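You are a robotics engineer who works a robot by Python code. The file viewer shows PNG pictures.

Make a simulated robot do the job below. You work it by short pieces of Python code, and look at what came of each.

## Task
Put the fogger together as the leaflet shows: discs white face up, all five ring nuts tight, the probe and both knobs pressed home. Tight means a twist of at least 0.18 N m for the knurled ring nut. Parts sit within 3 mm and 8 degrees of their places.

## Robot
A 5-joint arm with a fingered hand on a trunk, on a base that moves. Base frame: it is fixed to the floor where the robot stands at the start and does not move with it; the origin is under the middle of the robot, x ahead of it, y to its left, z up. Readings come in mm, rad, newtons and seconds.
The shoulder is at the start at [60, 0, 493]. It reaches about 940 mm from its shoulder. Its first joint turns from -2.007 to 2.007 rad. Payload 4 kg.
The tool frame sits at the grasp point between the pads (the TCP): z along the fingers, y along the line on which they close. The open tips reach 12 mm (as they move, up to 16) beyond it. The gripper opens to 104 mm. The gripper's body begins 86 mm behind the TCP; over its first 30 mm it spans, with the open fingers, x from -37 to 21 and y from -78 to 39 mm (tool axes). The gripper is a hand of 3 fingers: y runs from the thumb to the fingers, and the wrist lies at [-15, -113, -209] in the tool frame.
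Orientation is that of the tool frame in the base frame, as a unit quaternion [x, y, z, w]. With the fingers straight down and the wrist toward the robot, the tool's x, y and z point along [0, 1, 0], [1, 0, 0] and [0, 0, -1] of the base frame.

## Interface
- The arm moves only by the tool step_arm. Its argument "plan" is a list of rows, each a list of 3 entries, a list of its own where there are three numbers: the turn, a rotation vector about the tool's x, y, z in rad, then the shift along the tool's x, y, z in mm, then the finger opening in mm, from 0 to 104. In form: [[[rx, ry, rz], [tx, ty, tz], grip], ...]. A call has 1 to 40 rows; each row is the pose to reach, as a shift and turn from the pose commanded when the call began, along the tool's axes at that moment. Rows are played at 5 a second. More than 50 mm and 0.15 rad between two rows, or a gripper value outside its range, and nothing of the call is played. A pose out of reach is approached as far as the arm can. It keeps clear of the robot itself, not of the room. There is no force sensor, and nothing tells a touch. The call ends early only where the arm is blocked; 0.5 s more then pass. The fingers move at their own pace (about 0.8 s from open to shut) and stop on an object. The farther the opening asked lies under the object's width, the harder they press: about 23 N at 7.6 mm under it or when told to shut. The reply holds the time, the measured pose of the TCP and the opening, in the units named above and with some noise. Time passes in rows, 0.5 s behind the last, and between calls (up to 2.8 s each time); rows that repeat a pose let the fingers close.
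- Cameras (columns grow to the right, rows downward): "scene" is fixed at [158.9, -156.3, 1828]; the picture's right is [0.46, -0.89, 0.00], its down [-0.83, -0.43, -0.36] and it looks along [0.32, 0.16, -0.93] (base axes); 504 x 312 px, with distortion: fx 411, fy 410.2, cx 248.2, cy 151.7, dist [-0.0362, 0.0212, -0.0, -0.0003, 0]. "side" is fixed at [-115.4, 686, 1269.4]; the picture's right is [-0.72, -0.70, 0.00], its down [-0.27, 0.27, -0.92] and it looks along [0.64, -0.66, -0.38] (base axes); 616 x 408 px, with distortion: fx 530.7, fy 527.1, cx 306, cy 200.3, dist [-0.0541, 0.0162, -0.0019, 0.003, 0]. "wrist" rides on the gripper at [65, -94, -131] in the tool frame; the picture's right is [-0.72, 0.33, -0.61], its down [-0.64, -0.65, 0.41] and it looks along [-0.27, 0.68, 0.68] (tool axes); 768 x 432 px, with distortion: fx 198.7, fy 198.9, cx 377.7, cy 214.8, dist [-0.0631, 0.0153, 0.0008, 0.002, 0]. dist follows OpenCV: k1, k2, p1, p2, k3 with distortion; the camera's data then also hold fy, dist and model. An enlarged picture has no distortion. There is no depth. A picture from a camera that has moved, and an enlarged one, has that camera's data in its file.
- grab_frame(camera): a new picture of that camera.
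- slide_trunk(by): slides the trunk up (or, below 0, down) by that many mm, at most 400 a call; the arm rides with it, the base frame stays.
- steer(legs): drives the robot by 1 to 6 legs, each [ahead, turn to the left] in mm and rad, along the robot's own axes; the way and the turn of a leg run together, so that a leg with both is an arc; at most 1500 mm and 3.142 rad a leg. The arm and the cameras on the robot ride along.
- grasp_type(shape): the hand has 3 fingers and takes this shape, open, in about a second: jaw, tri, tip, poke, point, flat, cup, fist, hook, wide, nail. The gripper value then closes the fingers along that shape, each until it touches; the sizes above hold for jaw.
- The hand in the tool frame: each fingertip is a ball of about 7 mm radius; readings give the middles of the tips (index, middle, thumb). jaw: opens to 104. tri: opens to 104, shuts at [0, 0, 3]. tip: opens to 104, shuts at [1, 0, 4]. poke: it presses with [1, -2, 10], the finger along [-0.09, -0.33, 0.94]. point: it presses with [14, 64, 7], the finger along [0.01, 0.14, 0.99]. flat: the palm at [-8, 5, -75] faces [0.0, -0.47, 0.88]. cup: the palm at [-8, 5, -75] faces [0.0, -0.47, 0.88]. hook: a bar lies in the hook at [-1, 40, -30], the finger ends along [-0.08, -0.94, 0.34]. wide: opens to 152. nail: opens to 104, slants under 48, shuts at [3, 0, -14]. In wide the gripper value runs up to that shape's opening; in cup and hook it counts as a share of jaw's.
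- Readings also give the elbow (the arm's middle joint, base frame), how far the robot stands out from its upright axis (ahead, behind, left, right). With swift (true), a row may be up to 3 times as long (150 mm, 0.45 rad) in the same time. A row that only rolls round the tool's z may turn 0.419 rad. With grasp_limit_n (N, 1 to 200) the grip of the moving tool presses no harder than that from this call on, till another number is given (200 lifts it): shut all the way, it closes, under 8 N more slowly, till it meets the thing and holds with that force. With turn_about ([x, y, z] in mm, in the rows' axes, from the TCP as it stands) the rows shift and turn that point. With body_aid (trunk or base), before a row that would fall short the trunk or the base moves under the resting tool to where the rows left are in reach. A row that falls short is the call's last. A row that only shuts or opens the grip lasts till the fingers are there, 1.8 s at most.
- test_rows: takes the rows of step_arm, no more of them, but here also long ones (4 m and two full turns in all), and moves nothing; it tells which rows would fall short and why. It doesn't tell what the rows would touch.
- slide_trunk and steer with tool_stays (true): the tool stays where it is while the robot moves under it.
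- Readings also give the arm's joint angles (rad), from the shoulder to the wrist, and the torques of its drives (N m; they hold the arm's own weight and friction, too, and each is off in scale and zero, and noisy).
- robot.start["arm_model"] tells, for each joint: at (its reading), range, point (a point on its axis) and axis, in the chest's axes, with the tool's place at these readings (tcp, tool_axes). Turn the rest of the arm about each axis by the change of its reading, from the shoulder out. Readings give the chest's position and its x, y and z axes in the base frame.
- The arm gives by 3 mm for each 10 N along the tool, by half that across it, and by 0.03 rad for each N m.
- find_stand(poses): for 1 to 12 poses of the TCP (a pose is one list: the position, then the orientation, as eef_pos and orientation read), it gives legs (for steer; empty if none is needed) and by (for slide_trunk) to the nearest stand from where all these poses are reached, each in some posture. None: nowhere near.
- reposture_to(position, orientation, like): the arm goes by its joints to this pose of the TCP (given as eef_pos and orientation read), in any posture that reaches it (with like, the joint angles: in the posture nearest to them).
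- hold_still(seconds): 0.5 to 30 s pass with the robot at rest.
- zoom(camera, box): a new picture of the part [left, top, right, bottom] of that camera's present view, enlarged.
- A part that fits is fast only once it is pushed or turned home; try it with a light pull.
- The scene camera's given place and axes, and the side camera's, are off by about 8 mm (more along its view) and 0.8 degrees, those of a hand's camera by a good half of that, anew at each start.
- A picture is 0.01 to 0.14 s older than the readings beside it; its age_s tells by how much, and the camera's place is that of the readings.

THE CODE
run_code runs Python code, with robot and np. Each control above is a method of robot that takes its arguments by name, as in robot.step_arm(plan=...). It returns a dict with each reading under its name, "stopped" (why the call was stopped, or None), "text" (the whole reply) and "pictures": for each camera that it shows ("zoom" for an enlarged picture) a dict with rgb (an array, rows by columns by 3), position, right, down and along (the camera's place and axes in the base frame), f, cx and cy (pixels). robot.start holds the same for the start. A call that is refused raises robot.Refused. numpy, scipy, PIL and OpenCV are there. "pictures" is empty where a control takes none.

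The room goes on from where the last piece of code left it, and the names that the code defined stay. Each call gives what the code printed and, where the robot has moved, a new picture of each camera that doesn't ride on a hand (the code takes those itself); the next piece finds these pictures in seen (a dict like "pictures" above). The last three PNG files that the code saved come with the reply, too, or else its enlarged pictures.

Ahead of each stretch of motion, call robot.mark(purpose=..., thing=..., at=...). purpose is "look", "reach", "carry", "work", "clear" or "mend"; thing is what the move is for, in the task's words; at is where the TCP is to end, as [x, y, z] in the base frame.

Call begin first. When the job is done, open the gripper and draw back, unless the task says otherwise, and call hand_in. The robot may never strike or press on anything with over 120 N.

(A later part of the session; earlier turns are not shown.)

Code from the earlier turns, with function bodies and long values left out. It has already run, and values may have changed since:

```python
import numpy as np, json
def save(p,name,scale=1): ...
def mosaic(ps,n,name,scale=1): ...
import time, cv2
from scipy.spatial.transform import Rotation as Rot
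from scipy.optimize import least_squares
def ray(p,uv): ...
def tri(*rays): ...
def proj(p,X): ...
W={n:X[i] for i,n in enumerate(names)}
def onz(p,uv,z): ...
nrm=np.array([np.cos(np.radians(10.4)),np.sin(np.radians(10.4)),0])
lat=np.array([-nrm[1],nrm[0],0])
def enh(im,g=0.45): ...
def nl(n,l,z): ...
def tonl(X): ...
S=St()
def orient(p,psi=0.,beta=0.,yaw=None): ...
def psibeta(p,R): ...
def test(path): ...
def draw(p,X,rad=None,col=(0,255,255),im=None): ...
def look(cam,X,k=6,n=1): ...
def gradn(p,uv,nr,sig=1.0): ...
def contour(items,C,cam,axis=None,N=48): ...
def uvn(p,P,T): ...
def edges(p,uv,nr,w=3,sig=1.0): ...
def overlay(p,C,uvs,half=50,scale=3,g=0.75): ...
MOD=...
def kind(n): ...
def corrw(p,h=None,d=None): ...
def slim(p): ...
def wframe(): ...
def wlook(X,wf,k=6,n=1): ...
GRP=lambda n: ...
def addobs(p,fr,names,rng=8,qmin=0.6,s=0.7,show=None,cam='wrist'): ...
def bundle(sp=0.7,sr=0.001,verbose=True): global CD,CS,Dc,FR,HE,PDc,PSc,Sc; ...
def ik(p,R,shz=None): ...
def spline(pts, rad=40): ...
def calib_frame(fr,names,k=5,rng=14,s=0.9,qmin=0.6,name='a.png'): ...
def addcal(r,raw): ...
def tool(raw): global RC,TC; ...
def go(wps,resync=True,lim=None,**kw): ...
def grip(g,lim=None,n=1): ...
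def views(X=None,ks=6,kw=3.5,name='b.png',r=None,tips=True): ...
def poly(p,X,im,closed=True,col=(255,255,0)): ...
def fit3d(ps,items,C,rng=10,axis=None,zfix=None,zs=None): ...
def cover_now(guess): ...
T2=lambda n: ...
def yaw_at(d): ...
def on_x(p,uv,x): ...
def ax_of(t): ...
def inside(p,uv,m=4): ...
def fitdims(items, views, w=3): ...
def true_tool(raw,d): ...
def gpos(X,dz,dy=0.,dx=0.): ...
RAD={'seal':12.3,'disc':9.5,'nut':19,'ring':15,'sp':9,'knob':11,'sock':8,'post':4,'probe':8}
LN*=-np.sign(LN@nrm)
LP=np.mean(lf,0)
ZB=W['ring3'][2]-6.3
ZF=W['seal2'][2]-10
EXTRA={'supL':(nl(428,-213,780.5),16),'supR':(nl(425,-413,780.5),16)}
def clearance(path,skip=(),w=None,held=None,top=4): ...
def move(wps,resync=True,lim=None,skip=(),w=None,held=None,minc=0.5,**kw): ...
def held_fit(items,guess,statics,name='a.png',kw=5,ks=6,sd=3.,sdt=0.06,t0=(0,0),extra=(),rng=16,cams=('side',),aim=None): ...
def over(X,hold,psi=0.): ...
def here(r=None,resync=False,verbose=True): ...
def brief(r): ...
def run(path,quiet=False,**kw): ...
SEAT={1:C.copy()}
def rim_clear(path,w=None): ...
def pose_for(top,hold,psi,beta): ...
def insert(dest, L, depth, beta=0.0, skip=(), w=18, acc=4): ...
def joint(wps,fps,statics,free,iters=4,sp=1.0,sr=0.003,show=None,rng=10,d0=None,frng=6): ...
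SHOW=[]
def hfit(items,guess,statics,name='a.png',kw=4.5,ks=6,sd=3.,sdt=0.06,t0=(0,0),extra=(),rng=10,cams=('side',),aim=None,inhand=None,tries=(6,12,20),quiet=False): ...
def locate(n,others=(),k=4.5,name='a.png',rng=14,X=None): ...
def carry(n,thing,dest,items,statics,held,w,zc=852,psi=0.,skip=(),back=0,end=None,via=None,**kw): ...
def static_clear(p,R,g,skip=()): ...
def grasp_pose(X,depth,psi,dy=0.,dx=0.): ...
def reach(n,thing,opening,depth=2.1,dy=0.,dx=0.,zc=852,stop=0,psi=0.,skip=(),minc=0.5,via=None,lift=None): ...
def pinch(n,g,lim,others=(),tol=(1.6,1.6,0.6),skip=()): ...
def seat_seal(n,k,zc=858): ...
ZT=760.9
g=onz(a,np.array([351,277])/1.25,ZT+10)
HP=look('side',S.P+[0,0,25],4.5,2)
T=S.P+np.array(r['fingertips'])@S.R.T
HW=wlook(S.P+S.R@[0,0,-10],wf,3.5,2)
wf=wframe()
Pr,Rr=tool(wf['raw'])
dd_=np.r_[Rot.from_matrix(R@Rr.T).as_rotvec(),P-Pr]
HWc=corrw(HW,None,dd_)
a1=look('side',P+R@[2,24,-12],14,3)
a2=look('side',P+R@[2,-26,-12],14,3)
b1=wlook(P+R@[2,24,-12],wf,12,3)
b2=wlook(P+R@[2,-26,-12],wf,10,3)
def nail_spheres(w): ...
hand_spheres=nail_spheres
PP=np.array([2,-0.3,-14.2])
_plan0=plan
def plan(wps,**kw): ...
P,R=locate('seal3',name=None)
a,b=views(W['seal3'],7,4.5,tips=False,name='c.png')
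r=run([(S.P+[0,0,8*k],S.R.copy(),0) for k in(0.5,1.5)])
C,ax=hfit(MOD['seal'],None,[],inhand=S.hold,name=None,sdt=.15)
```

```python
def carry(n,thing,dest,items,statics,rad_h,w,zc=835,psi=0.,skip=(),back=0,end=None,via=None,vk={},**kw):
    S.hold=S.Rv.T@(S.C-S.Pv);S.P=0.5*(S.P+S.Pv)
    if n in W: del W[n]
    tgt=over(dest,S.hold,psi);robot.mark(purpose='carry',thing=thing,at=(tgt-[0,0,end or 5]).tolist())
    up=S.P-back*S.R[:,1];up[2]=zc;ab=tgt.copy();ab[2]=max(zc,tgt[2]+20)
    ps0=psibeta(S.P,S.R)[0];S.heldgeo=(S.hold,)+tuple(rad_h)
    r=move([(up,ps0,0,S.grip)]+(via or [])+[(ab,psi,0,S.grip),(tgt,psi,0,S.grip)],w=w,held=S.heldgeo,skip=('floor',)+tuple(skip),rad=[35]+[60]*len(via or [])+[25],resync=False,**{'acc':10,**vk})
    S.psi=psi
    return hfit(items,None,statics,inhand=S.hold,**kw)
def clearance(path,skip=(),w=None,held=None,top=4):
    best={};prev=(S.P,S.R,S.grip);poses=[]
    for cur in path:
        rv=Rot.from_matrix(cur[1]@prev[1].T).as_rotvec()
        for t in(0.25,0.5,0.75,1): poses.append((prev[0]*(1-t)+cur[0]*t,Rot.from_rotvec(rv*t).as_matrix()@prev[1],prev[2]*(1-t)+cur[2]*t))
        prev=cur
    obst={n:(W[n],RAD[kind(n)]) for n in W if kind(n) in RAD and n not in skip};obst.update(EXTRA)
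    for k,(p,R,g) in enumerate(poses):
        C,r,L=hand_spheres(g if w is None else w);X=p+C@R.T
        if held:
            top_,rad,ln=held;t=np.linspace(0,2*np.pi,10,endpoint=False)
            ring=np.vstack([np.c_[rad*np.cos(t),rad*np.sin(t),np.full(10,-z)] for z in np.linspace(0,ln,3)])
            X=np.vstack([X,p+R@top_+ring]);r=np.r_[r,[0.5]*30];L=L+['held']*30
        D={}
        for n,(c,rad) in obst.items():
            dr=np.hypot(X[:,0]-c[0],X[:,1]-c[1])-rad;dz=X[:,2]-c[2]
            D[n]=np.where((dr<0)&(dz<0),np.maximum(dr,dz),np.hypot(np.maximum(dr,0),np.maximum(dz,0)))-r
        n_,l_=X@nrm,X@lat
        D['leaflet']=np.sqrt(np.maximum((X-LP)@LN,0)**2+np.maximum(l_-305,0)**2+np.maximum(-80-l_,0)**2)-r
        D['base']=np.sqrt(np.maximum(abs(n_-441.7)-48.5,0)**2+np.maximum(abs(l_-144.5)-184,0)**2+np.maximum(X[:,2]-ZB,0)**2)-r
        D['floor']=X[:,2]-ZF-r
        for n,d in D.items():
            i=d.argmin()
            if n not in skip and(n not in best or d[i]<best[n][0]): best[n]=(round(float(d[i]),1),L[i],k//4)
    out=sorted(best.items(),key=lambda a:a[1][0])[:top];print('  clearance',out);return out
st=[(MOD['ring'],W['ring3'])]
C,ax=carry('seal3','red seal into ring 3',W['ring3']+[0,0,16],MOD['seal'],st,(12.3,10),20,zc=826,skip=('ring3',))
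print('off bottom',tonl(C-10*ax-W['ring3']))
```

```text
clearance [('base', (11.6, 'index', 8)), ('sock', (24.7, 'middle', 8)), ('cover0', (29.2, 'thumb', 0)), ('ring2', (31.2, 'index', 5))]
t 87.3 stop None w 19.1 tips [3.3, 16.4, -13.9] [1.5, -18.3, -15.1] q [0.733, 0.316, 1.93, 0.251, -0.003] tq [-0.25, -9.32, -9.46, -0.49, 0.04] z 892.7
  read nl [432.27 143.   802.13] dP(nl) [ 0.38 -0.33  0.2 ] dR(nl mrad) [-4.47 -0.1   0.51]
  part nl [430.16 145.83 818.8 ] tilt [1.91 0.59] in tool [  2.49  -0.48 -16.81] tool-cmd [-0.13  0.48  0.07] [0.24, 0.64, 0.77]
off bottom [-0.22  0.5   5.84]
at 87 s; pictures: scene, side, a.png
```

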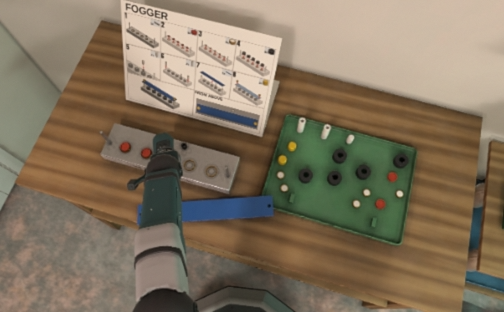

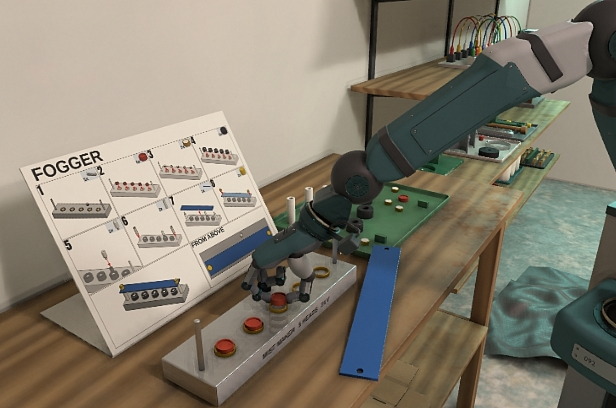

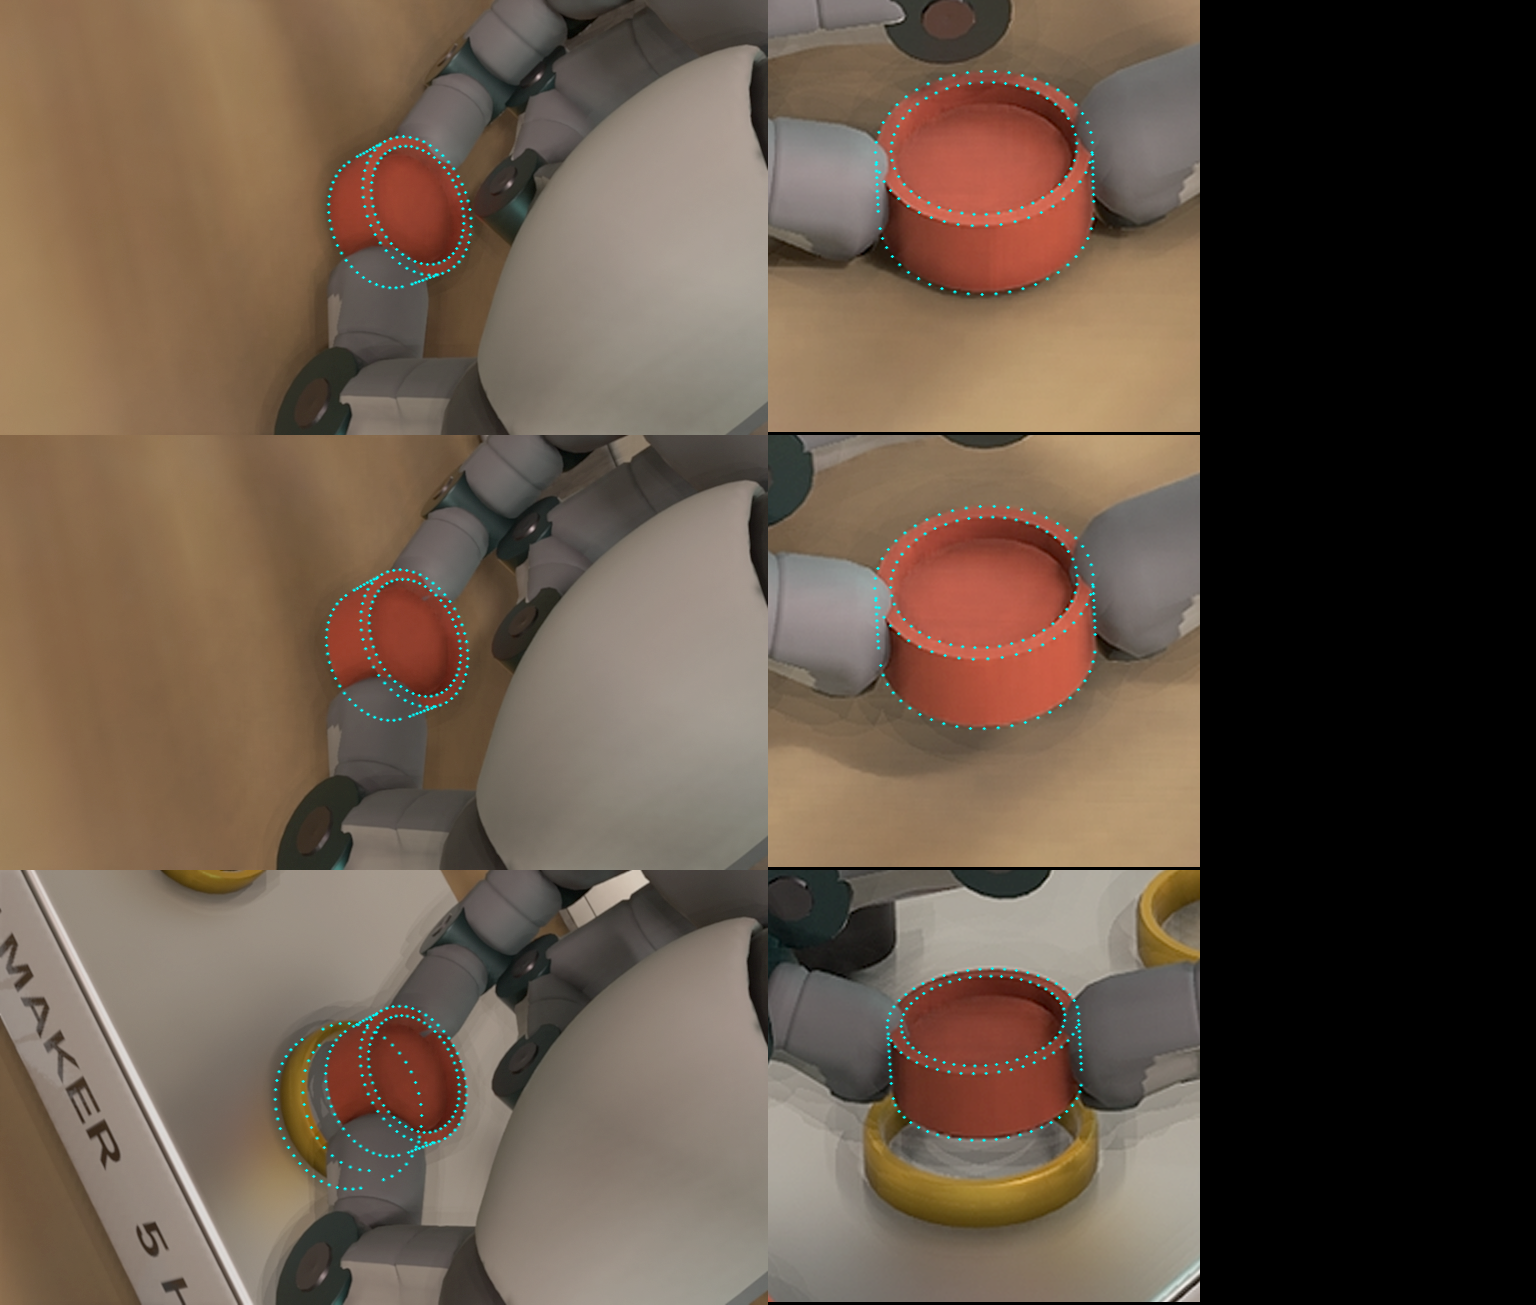

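```python
def visible(cam,P,occ,hull=None,p=None):
    o=np.array(cam);d=P-o;L=np.linalg.norm(d,axis=1);d=d/L[:,None];ok=np.ones(len(P),bool)
    if occ is not None:
        Cs,rs=occ;v=Cs-o;t=d@v.T;dist2=(v*v).sum(1)[None]-t*t
        ent=t-np.sqrt(np.maximum(rs[None]**2-dist2,0))
        ok&=~((dist2<rs[None]**2)&(ent<L[:,None]+1.0)&(t>0)).any(1)
    if hull is not None:
        uv=proj(p,P);ok&=np.array([cv2.pointPolygonTest(hull,(float(u[0]),float(u[1])),True)<-2 for u in uv])
    return ok
def joint(wps,fps,statics,free,iters=4,sp=1.0,sr=0.003,show=None,rng=10,d0=None,frng=6,occ=None,cover=True):
    nf=len(free);v=np.zeros(6+5*nf);ns=len(statics)
    if d0 is not None: v[:6]=d0
    for k,o in enumerate(free): v[6+5*k+3:6+5*k+5]=o.get('t0',(0,0))
    v_0=v.copy()
    def cams(v): return [corrw(p,None,v[:6]) for p in wps]+list(fps)
    def objs(v): return [(it,C,None) for it,C in statics]+[(o['items'],o['C']+v[6+5*k:9+5*k],ax_of(v[9+5*k:11+5*k])) for k,o in enumerate(free)]
    pics=list(wps)+list(fps);pairs=[];VIS=[];ob=objs(v)
    for i,p in enumerate(cams(v)):
        hull=None
        if nf and cover and (ob[ns][1]-p['position'])@p['along']>20: hull=cv2.convexHull(proj(p,contour(ob[ns][0],ob[ns][1],p['position'],ob[ns][2])[0]).astype(np.float32))
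        for j,(it,C,ax) in enumerate(ob):
            if i>=len(wps) and j<ns: continue
            if (C-p['position'])@p['along']<20: continue
            P=contour(it,C,p['position'],ax,N=72)[0];ins=inside(p,proj(p,P),8)
            if ins.mean()<0.3: continue
            ok=ins&visible(p['position'],P,occ,hull if j<ns else None,p)
            if ok.sum()>=14: pairs.append((i,j));VIS.append(ok)
    def prior(v):
        r=[(v[:3]-v_0[:3])/sr,(v[3:6]-v_0[3:6])/sp]
        for k,o in enumerate(free): r+=[v[6+5*k:9+5*k]/np.array(o.get('sd',3.)),(v[9+5*k:11+5*k]-v_0[9+5*k:11+5*k])/o.get('sdt',0.05)]
        return np.concatenate(r)
    sc=np.r_[[.001]*3,[1]*3,np.tile([1,1,1,.02,.02],nf)]
    for itn in range(iters):
        cs_,ob=cams(v),objs(v);E=[]
        for (i,j),ok in zip(pairs,VIS):
            it,C,ax=ob[j];p=cs_[i];pp=pics[i]
            P,T,I=contour(it,C,p['position'],ax,N=72);uv,nr=uvn(p,P[ok],T[ok]);sh=np.zeros(2)
            if itn==0:
                rg=frng if i>=len(wps) else rng if j<ns else free[j-ns].get('rng',rng)
                g=np.arange(-rg,rg+.1,1.);ss=np.stack(np.meshgrid(g,g),-1).reshape(-1,2)
                sco=np.minimum(gradn(pp,uv[None]+ss[:,None],nr[None],1.0),8).mean(1)*(1-0.12*(ss**2).sum(1)/rg**2);sh=ss[sco.argmax()]
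            e,wt=edges(pp,uv+sh,nr,3.5 if itn<2 else 2.5);E.append((e,wt,nr))
        def f(u,det=False):
            v=u*sc;cs_,ob=cams(v),objs(v);r=[]
            for (i,j),ok,(e,wt,nr) in zip(pairs,VIS,E):
                it,C,ax=ob[j];P,T,I=contour(it,C,cs_[i]['position'],ax,N=72);r.append(((proj(cs_[i],P[ok])-e)*nr).sum(1))
            if det: return r
            x=np.concatenate(r);k=2.5 if itn==0 else 0.8
            x=np.sign(x)*k*np.sqrt(np.log1p((x/k)**2))*np.concatenate([e[1] for e in E])*0.6
            return np.r_[x,prior(v)]
        s=least_squares(f,v/sc,max_nfev=12);v=s.x*sc
    rr=f(s.x,True);Q={(i,j):round(float(np.mean((abs(r)<1.2)&(e[1]>.3))),2) for (i,j),r,e in zip(pairs,rr,E)}
    cs_,ob=cams(v),objs(v)
    if show is not None:
        for i,p in enumerate(cs_):
            uvs=[proj(p,contour(ob[j][0],ob[j][1],p['position'],ob[j][2],N=72)[0][ok]) for (a,j),ok in zip(pairs,VIS) if a==i]
            im=enh(p['rgb'],0.75)
            if i>=len(wps) and nf: im=overlay(p,ob[ns][1]-[0,0,S.__dict__.get('vz',10)],np.vstack(uvs) if uvs else [],S.__dict__.get('vh',108),216/S.__dict__.get('vh',108))
            else:
                for a in (np.vstack(uvs) if uvs else []):
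                    if np.all(abs(a)<1e4): cv2.circle(im,(int(a[0]*16),int(a[1]*16)),12,(0,255,255),-1,cv2.LINE_AA,4)
            show.append(im)
    return v[:6],[(C,ax) for it,C,ax in ob[ns:]],Q
def hand_occ(P,R):
    t=np.array(S.r['fingertips']);C,r,L=hand_spheres(t[0,1]-t[2,1]-14);k=np.array([l not in('camera','wrist') for l in L]);return P+C[k]@R.T,r[k]+0.4
def hfit(items,guess,statics,name='a.png',kw=4.5,ks=6,sd=3.,sdt=0.06,t0=(0,0),extra=(),rng=12,cams=('side',),aim=None,inhand=None,tries=(6,14),cover=True):
    wf=wframe();Pr,Rr=tool(wf['raw']);d0=np.r_[0,0,0,0.75*(S.P-Pr)]
    if inhand is not None: guess=Pr+d0[3:]+Rr@inhand
    wps=[wlook(guess-[0,0,8] if aim is None else aim,wf,kw,2)]+[wlook(x,wf,5) for x in extra];fps=[look(c,guess,ks,2) for c in cams];res=[]
    for hr in tries:
        sh=[];d,fr,Q=joint(wps,fps,statics,[dict(items=items,C=guess,sd=sd,sdt=sdt,t0=t0,rng=hr)],show=sh,rng=rng,d0=d0,frng=max(5,hr*0.6),occ=hand_occ(Pr+d0[3:],Rr),cover=cover)
        res.append((sum(Q.values())-0.002*hr,d,fr,Q,sh))
    _,d,fr,Q,sh=max(res,key=lambda a:a[0])
    P,R=true_tool(wf['raw'],d);C,ax=fr[0];S.C,S.ax,S.Pv,S.Rv,S.Q=C,ax,P,R,Q;S.Qh=[q for (i,j),q in Q.items() if j==len(statics)]
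    print('  part nl',tonl(C),'tilt',np.degrees(tonl(ax)[:2]),'in tool',R.T@(C-P),'tool-cmd',tonl(P-S.P),Q)
    SHOW.append([sh[0],sh[len(wps)] if fps else sh[-1]]);S.wps,S.fps,S.sh_=wps,fps,sh
    if name: mosaic(sum(SHOW[-3:],[]),2,name)
    return C,ax
def locate(n,others=(),k=4.5,name='a.png',rng=14,X=None,extra=()):
    wf=wframe();Pr,Rr=tool(wf['raw']);d0=np.r_[0,0,0,0.75*(S.P-Pr)];ps=[wlook(W[n] if X is None else X,wf,k,2)]+[wlook(x,wf,5) for x in extra];sh=[]
    d,_,Q=joint(ps,[],[(MOD[kind(m)],W[m]) for m in [n]+list(others)],[],show=sh,d0=d0,rng=rng,occ=hand_occ(Pr+d0[3:],Rr))
    P,R=true_tool(wf['raw'],d);print('  seen: tool-cmd',tonl(P-S.P),n,'in tool',R.T@(W[n]-P),list(Q.values()));S.Pv,S.Rv,S.Q=P,R,Q
    SHOW.append([sh[0],look('side',W[n],8)['rgb']])
    if name: mosaic(sum(SHOW[-3:],[]),2,name)
    return P,R
RINGF=[('c',15.0,-0.6,'back'),('c',15.1,-6.3,'front')];RINGO=[('c',15.1,-6.3,'front'),('s',15.05,-1.5,-5)]
SEALT=[('c',12.28,0,'all'),('c',10.5,0,'all')]
st=[(MOD['ring'],W['ring3']),(RINGO,W['ring2']),(SEALT,SEAT[2]),(MOD['sock'],W['sock'])]
SHOW.clear()
C,ax=hfit(MOD['seal'],None,st,inhand=S.hold,extra=[W['ring2']],name=None);mosaic(S.sh_,2,'a.png')
print('off bottom',tonl(C-10*ax-W['ring3']))
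```

```text
part nl [430.07 145.96 818.9 ] tilt [1.9  0.58] in tool [  2.49  -0.47 -16.82] tool-cmd [-0.23  0.59  0.17] {(0, 0): 0.33, (0, 4): 0.83, (1, 1): 0.22, (1, 2): 0.99, (2, 4): 0.8}
off bottom [-0.31  0.63  5.94]
at 87 s; pictures: a.png
```

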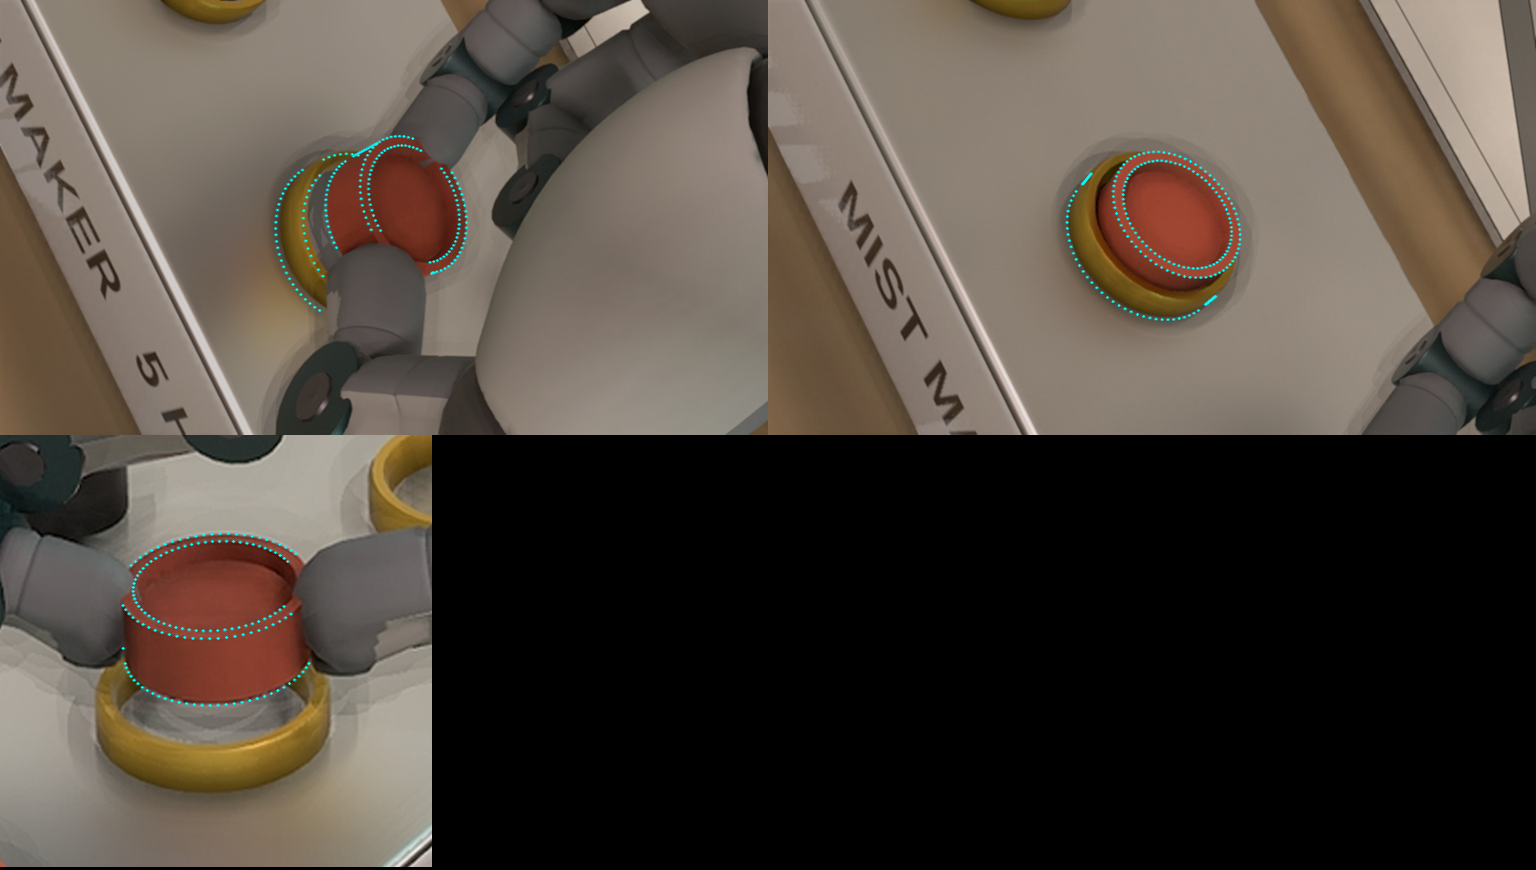

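```python
MOD['ring']=[('c',14.95,-0.6,'back'),('c',12.97,-0.55,(-70,70)),('c',14.95,-5.8,'front')];RINGO=[('c',14.95,-5.8,'front'),('s',15.0,-1.5,-5)];ZB=W['ring3'][2]-5.7
st=[(MOD['ring'],W['ring3']),(RINGO,W['ring2']),(SEALT,SEAT[2])]
r=insert(W['ring3'],10.1,1.0,skip=('ring3',),w=20)
C,ax=hfit(MOD['seal'],None,st,inhand=S.hold,extra=[W['ring2']],tries=(4,8))
off=C-10.1*ax-W['ring3'];print('off bottom',tonl(off))
if np.hypot(*off[:2])<0.7 and off[2]<0.2:
    robot.mark(purpose='clear',thing='red seal',at=S.P.tolist())
    r=grip(31)
    C,ax=hfit(SEALT,W['ring3']+[0,0,4.5],st,sd=1.5,extra=[W['ring2']]);print('seated',tonl(C-W['ring3']))
```

```text
clearance [('base', (4.3, 'index', 2)), ('sock', (21.3, 'middle', 2)), ('ring4', (30.2, 'thumb', 2)), ('ring2', (33.0, 'index', 2))]
t 88.1 stop None w 19.4 tips [3.3, 16.4, -13.9] [1.5, -18.3, -15.1] q [0.735, 0.325, 1.936, 0.236, -0.005] tq [0.26, -8.43, -7.52, -0.21, -0.01] z 892.7
  read nl [432.34 143.59 796.93] dP(nl) [0.35 0.3  1.68] dR(nl mrad) [-3.55 -1.06 -0.07]
  part nl [430.06 145.43 813.73] tilt [1.6  0.37] in tool [  2.64  -0.81 -17.17] tool-cmd [0.07 0.12 1.32] {(0, 0): 0.42, (0, 3): 0.78, (1, 1): 0.6, (1, 2): 0.98, (2, 3): 0.82}
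off bottom [-0.28  0.14  0.67]
at 88 s; pictures: scene, side, a.png
```

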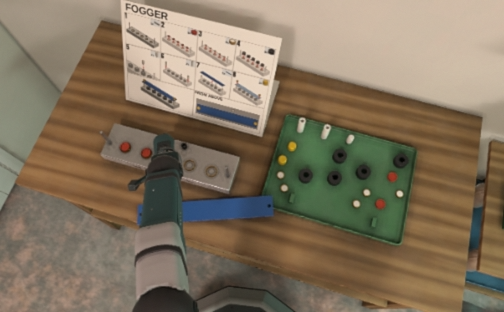

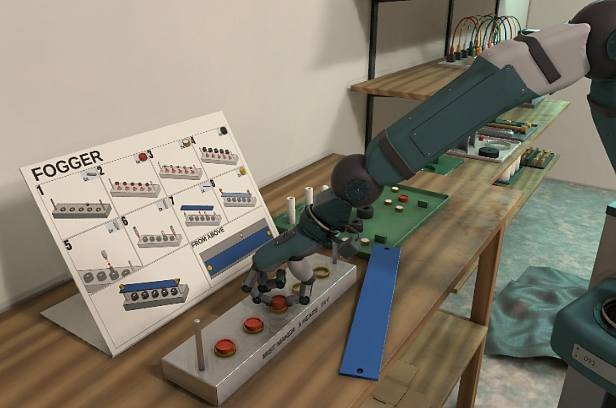

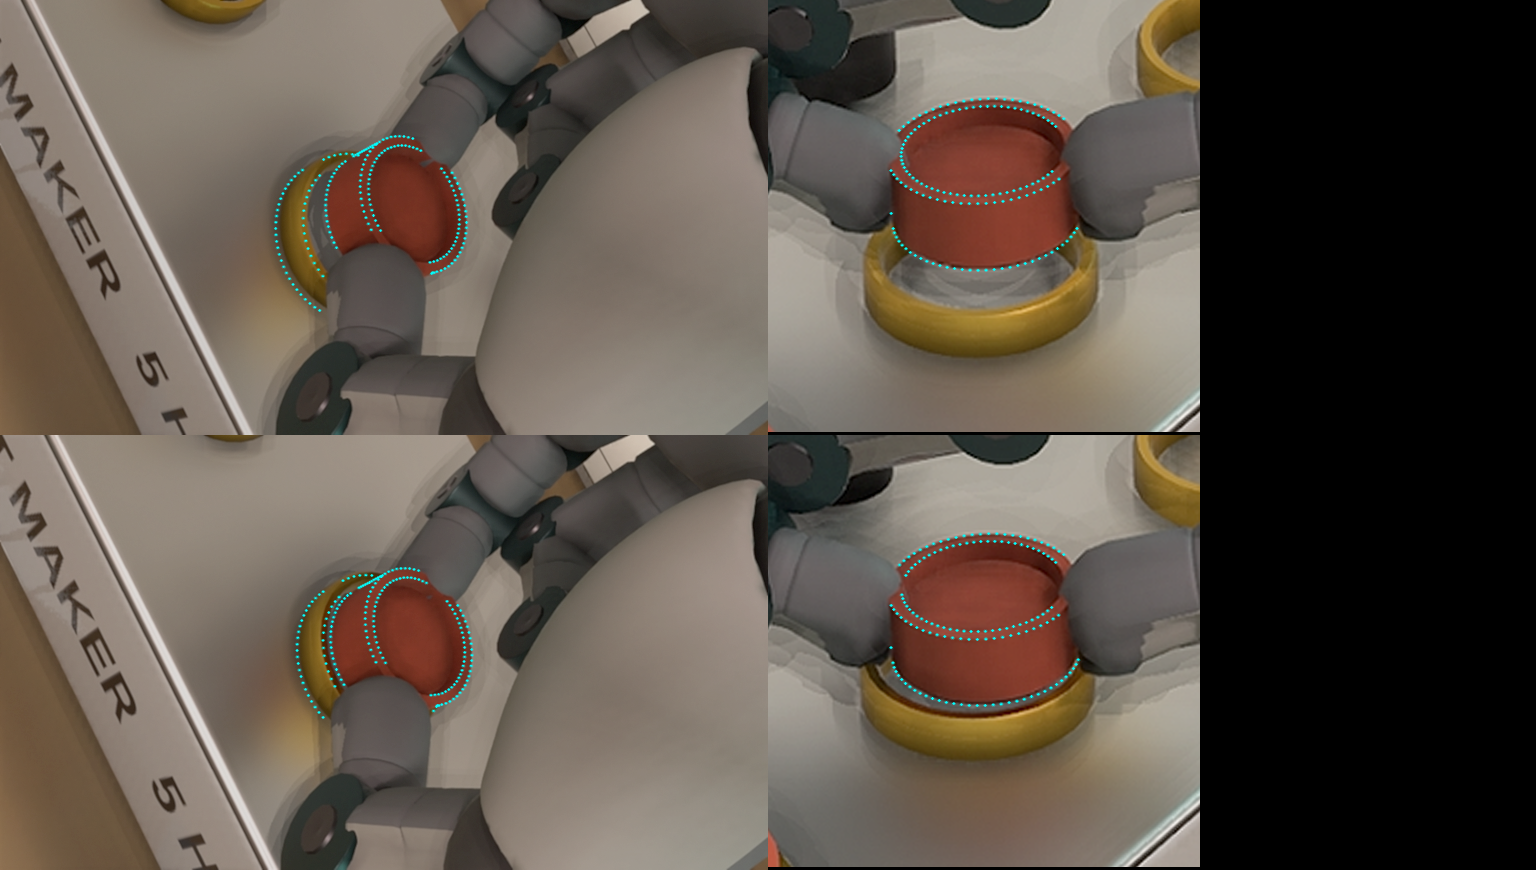

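```python
robot.mark(purpose='clear',thing='red seal',at=S.P.tolist())
r=grip(31)
C,ax=hfit(SEALT,W['ring3']+[0,0,4.5],st,sd=1.5,extra=[W['ring2']]);print('seated',tonl(C-W['ring3']));print(r['fingertips'])
```

```text
t 89.4 stop None w 30.3 tips [2.7, 21.7, -13.9] [2.3, -23.0, -15.2] q [0.735, 0.326, 1.939, 0.234, -0.005] tq [-0.18, -9.35, -9.8, -0.45, 0.02] z 892.7
  read nl [432.76 142.4  795.04] dP(nl) [ 0.78 -0.89 -0.21] dR(nl mrad) [-1.81  0.28  1.08]
  part nl [429.44 145.42 807.07] tilt [3.06 4.29] in tool [  3.04  -0.88 -12.06] tool-cmd [-0.33 -0.15 -0.24] {(0, 0): 0.45, (0, 3): 0.33, (1, 1): 0.57, (1, 2): 0.98, (2, 3): 0.38}
seated [-0.61  0.2   4.1 ]
[[2.7, 21.7, -13.9], [-8.9, -4.2, -50.0], [2.3, -23.0, -15.2]]
at 89 s; pictures: scene, side, a.png
```

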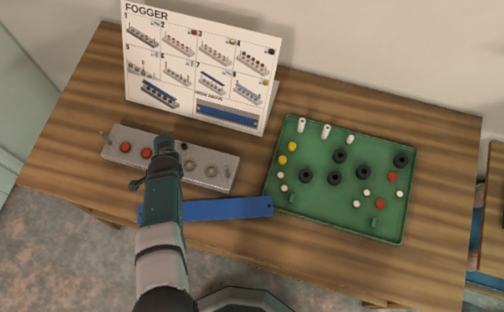

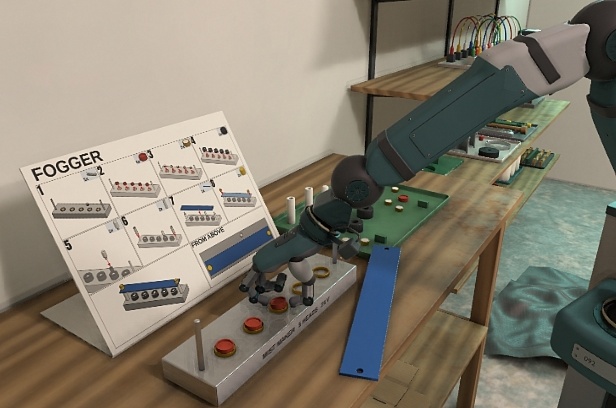

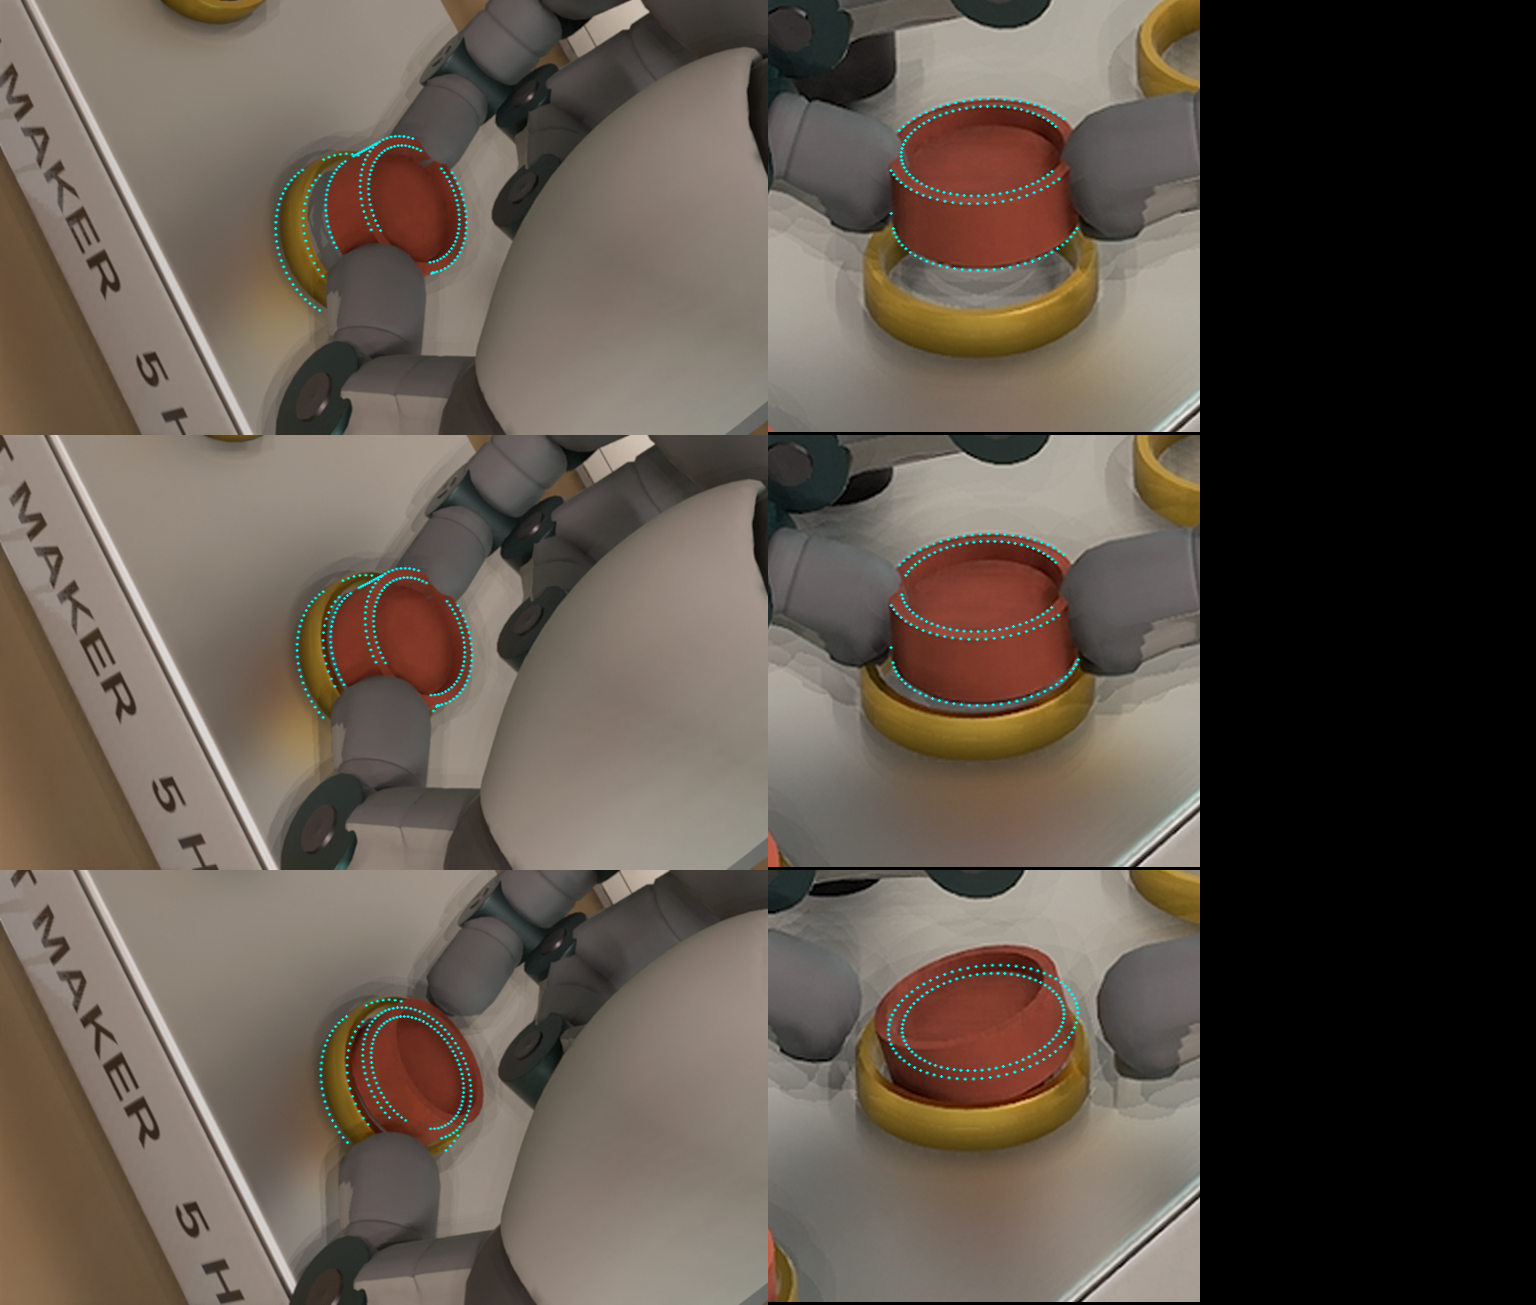

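```python
def tvec(a_):
    a_=a_/np.linalg.norm(a_);k=np.cross([0,0,1],a_);n=np.linalg.norm(k);return (k/n*np.arccos(a_[2]))[:2] if n>1e-9 else np.zeros(2)
SHOW.clear()
t0=tvec(np.array([0,0,1.])+0.22*S.R[:,1]-0.05*S.R[:,0])
C,ax=hfit(SEALT,W['ring3']+[0,0,7]+1.5*S.R[:,1],st,sd=2,extra=[W['ring2']],t0=t0,sdt=0.15,tries=(8,16),ks=8);print('seated',tonl(C-W['ring3']),S.R.T@ax,'bottom',S.R.T@(C-10.1*ax-W['ring3']))
mosaic(SHOW[-1]+[S.fps[0]['rgb']],3,'a.png')
```

```text
part nl [431.97 145.7  810.1 ] tilt [14.11  4.54] in tool [  2.06   1.41 -15.17] tool-cmd [-0.28 -0.12 -0.32] {(0, 0): 0.45, (0, 3): 0.85, (1, 1): 0.58, (1, 2): 0.98, (2, 3): 0.86}
seated [1.92 0.47 7.13] [-0.05  0.25 -0.97] bottom [-0.01 -0.66  2.62]
at 89 s; pictures: none, as the robot has not moved
```

```python
S.P=S.Pv.copy();fw=S.R[:,1].copy()
NAILZ=-6.2
def press_at(X,zend,ztop):
    p=X+24.0*fw-2*S.R[:,0];a=S.P.copy();a[2]=ztop+NAILZ;b=p.copy();b[2]=ztop+NAILZ;c=p.copy();c[2]=zend+NAILZ
    robot.mark(purpose='mend',thing='red seal: press it level',at=c.tolist())
    path=[(q,orient(q),S.grip) for q in(S.P+0.6*(a-S.P),a+0.1*(b-a),a+0.6*(b-a),b,b+0.4*(c-b),b+0.75*(c-b),c)]
    r=run(path);here(r);return r
r=press_at(W['ring3']-10.0*fw,808.3,816.5)
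C,ax=hfit(SEALT,W['ring3']+[0,0,4.5],st,sd=1.5,extra=[W['ring2']],sdt=0.1);print('seated',tonl(C-W['ring3']))
```

```text
t 91.3 stop None w 30.3 tips [2.7, 21.7, -13.9] [2.3, -23.0, -15.2] q [0.735, 0.349, 1.881, 0.269, -0.003] tq [-0.57, -10.01, -9.99, -0.4, 0.04] z 892.7
  read nl [444.9  149.25 802.34] dP(nl) [ 1.59 -0.89  0.24] dR(nl mrad) [-4.24  0.68  0.47]
  part nl [430.81 145.36 807.57] tilt [0.1  0.03] in tool [  2.14 -13.42  -5.5 ] tool-cmd [ 0.3  -0.25 -0.05] {(0, 0): 0.32, (0, 3): 0.94, (1, 1): 0.63, (1, 2): 0.98, (2, 3): 0.9}
seated [0.76 0.14 4.61]
at 91 s; pictures: scene, side, a.png
```

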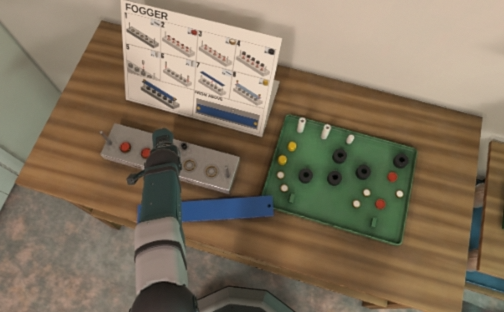

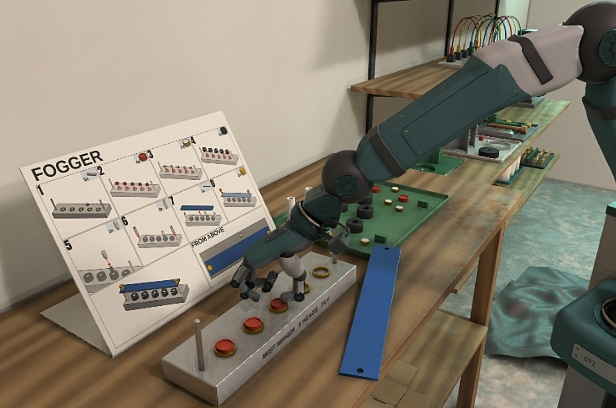

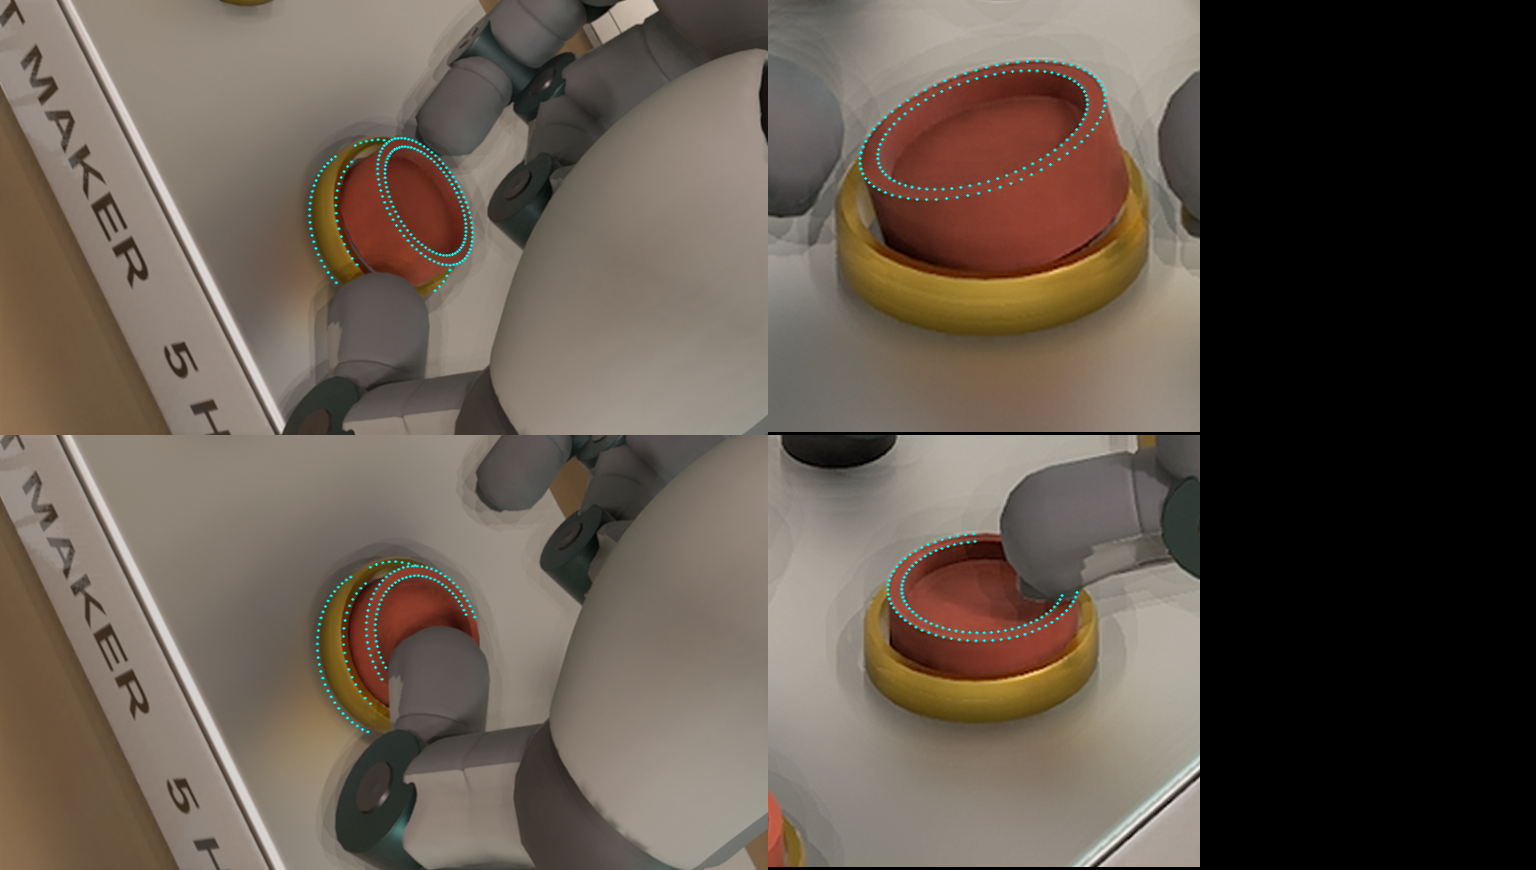

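```python
SEAT[3]=C.copy();S.P=S.Pv.copy()
p=look('scene',nl(420,-175,778),6);q=look('scene',nl(425,-413,778),6);p2=look('side',nl(428,-213,775),9);q2=look('side',nl(425,-413,775),9)
mosaic([p,q,p2,q2],2,'a.png',1.4);SUPV=(p,q,p2,q2)
def Ryaw(yaw): 
    y=nl(np.cos(yaw),np.sin(yaw),0);z=np.array([0,0,-1.]);return np.c_[np.cross(y,z),y,z]
def scan(n,op,depth,skip,yaws=range(-70,50,10)):
    out=[]
    for yw in yaws:
        R=Ryaw(np.radians(yw));p=W[n]-[0,0,depth]-R@PP;c=static_clear(p,R,op,[n]+skip);out.append('%d:%.0f(%s)'%(yw,min(c[1],c[3]),c[0] if c[1]<c[3] else 'rim'))
    R=orient(W[n]);print(n,'az %.0f'%(np.degrees(np.arctan2(R[1,1],R[0,1]))-10.4),' '.join(out))
scan('seal4',30,1.3,[]);scan('seal5',30,1.3,[])
for i in range(1,6): scan('disc%d'%i,25,0.5,['seal4','seal5'])
```

```text
seal4 az -29 -70:9(rim) -60:10(nut5) -50:3(nut5) -40:-3(nut5) -30:-8(nut5) -20:-11(nut5) -10:-11(nut5) 0:-10(nut5) 10:-6(nut5) 20:-6(nut5) 30:-3(nut5) 40:-3(disc3)
seal5 az -31 -70:4(disc4) -60:6(disc4) -50:1(supR) -40:-6(supR) -30:-9(supR) -20:-9(supR) -10:-8(supR) 0:-4(supR) 10:3(supR) 20:11(supR) 30:8(disc2) 40:2(disc2)
disc1 az -4 -70:-6(rim) -60:-5(rim) -50:-4(rim) -40:-2(rim) -30:-1(rim) -20:1(knob2) -10:-5(knob2) 0:-9(knob2) 10:-10(knob2) 20:-10(knob2) 30:-6(knob2) 40:-5(disc5)
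disc2 az -27 -70:10(disc4) -60:4(disc4) -50:-1(disc4) -40:-4(disc4) -30:-4(disc4) -20:-4(disc4) -10:-1(disc4) 0:-2(nut4) 10:-7(nut4) 20:-8(nut4) 30:-7(nut4) 40:-5(nut4)
disc3 az -32 -70:-6(rim) -60:-6(rim) -50:-5(rim) -40:-4(rim) -30:-1(rim) -20:4(rim) -10:6(rim) 0:9(rim) 10:8(rim) 20:2(rim) 30:-2(rim) 40:-3(rim)
disc4 az -26 -70:11(disc2) -60:4(disc2) -50:-1(disc2) -40:-3(disc2) -30:-5(disc2) -20:-4(disc2) -10:-3(disc2) 0:0(disc2) 10:5(disc2) 20:-0(supR) 30:-7(supR) 40:-9(supR)
disc5 az -7 -70:-2(supL) -60:-0(cover11) -50:-5(cover11) -40:-7(cover11) -30:-8(cover11) -20:-7(cover11) -10:-4(cover11) 0:1(cover11) 10:-3(disc1) 20:-5(disc1) 30:-7(supL) 40:-11(supL)
at 91 s; pictures: a.png
```

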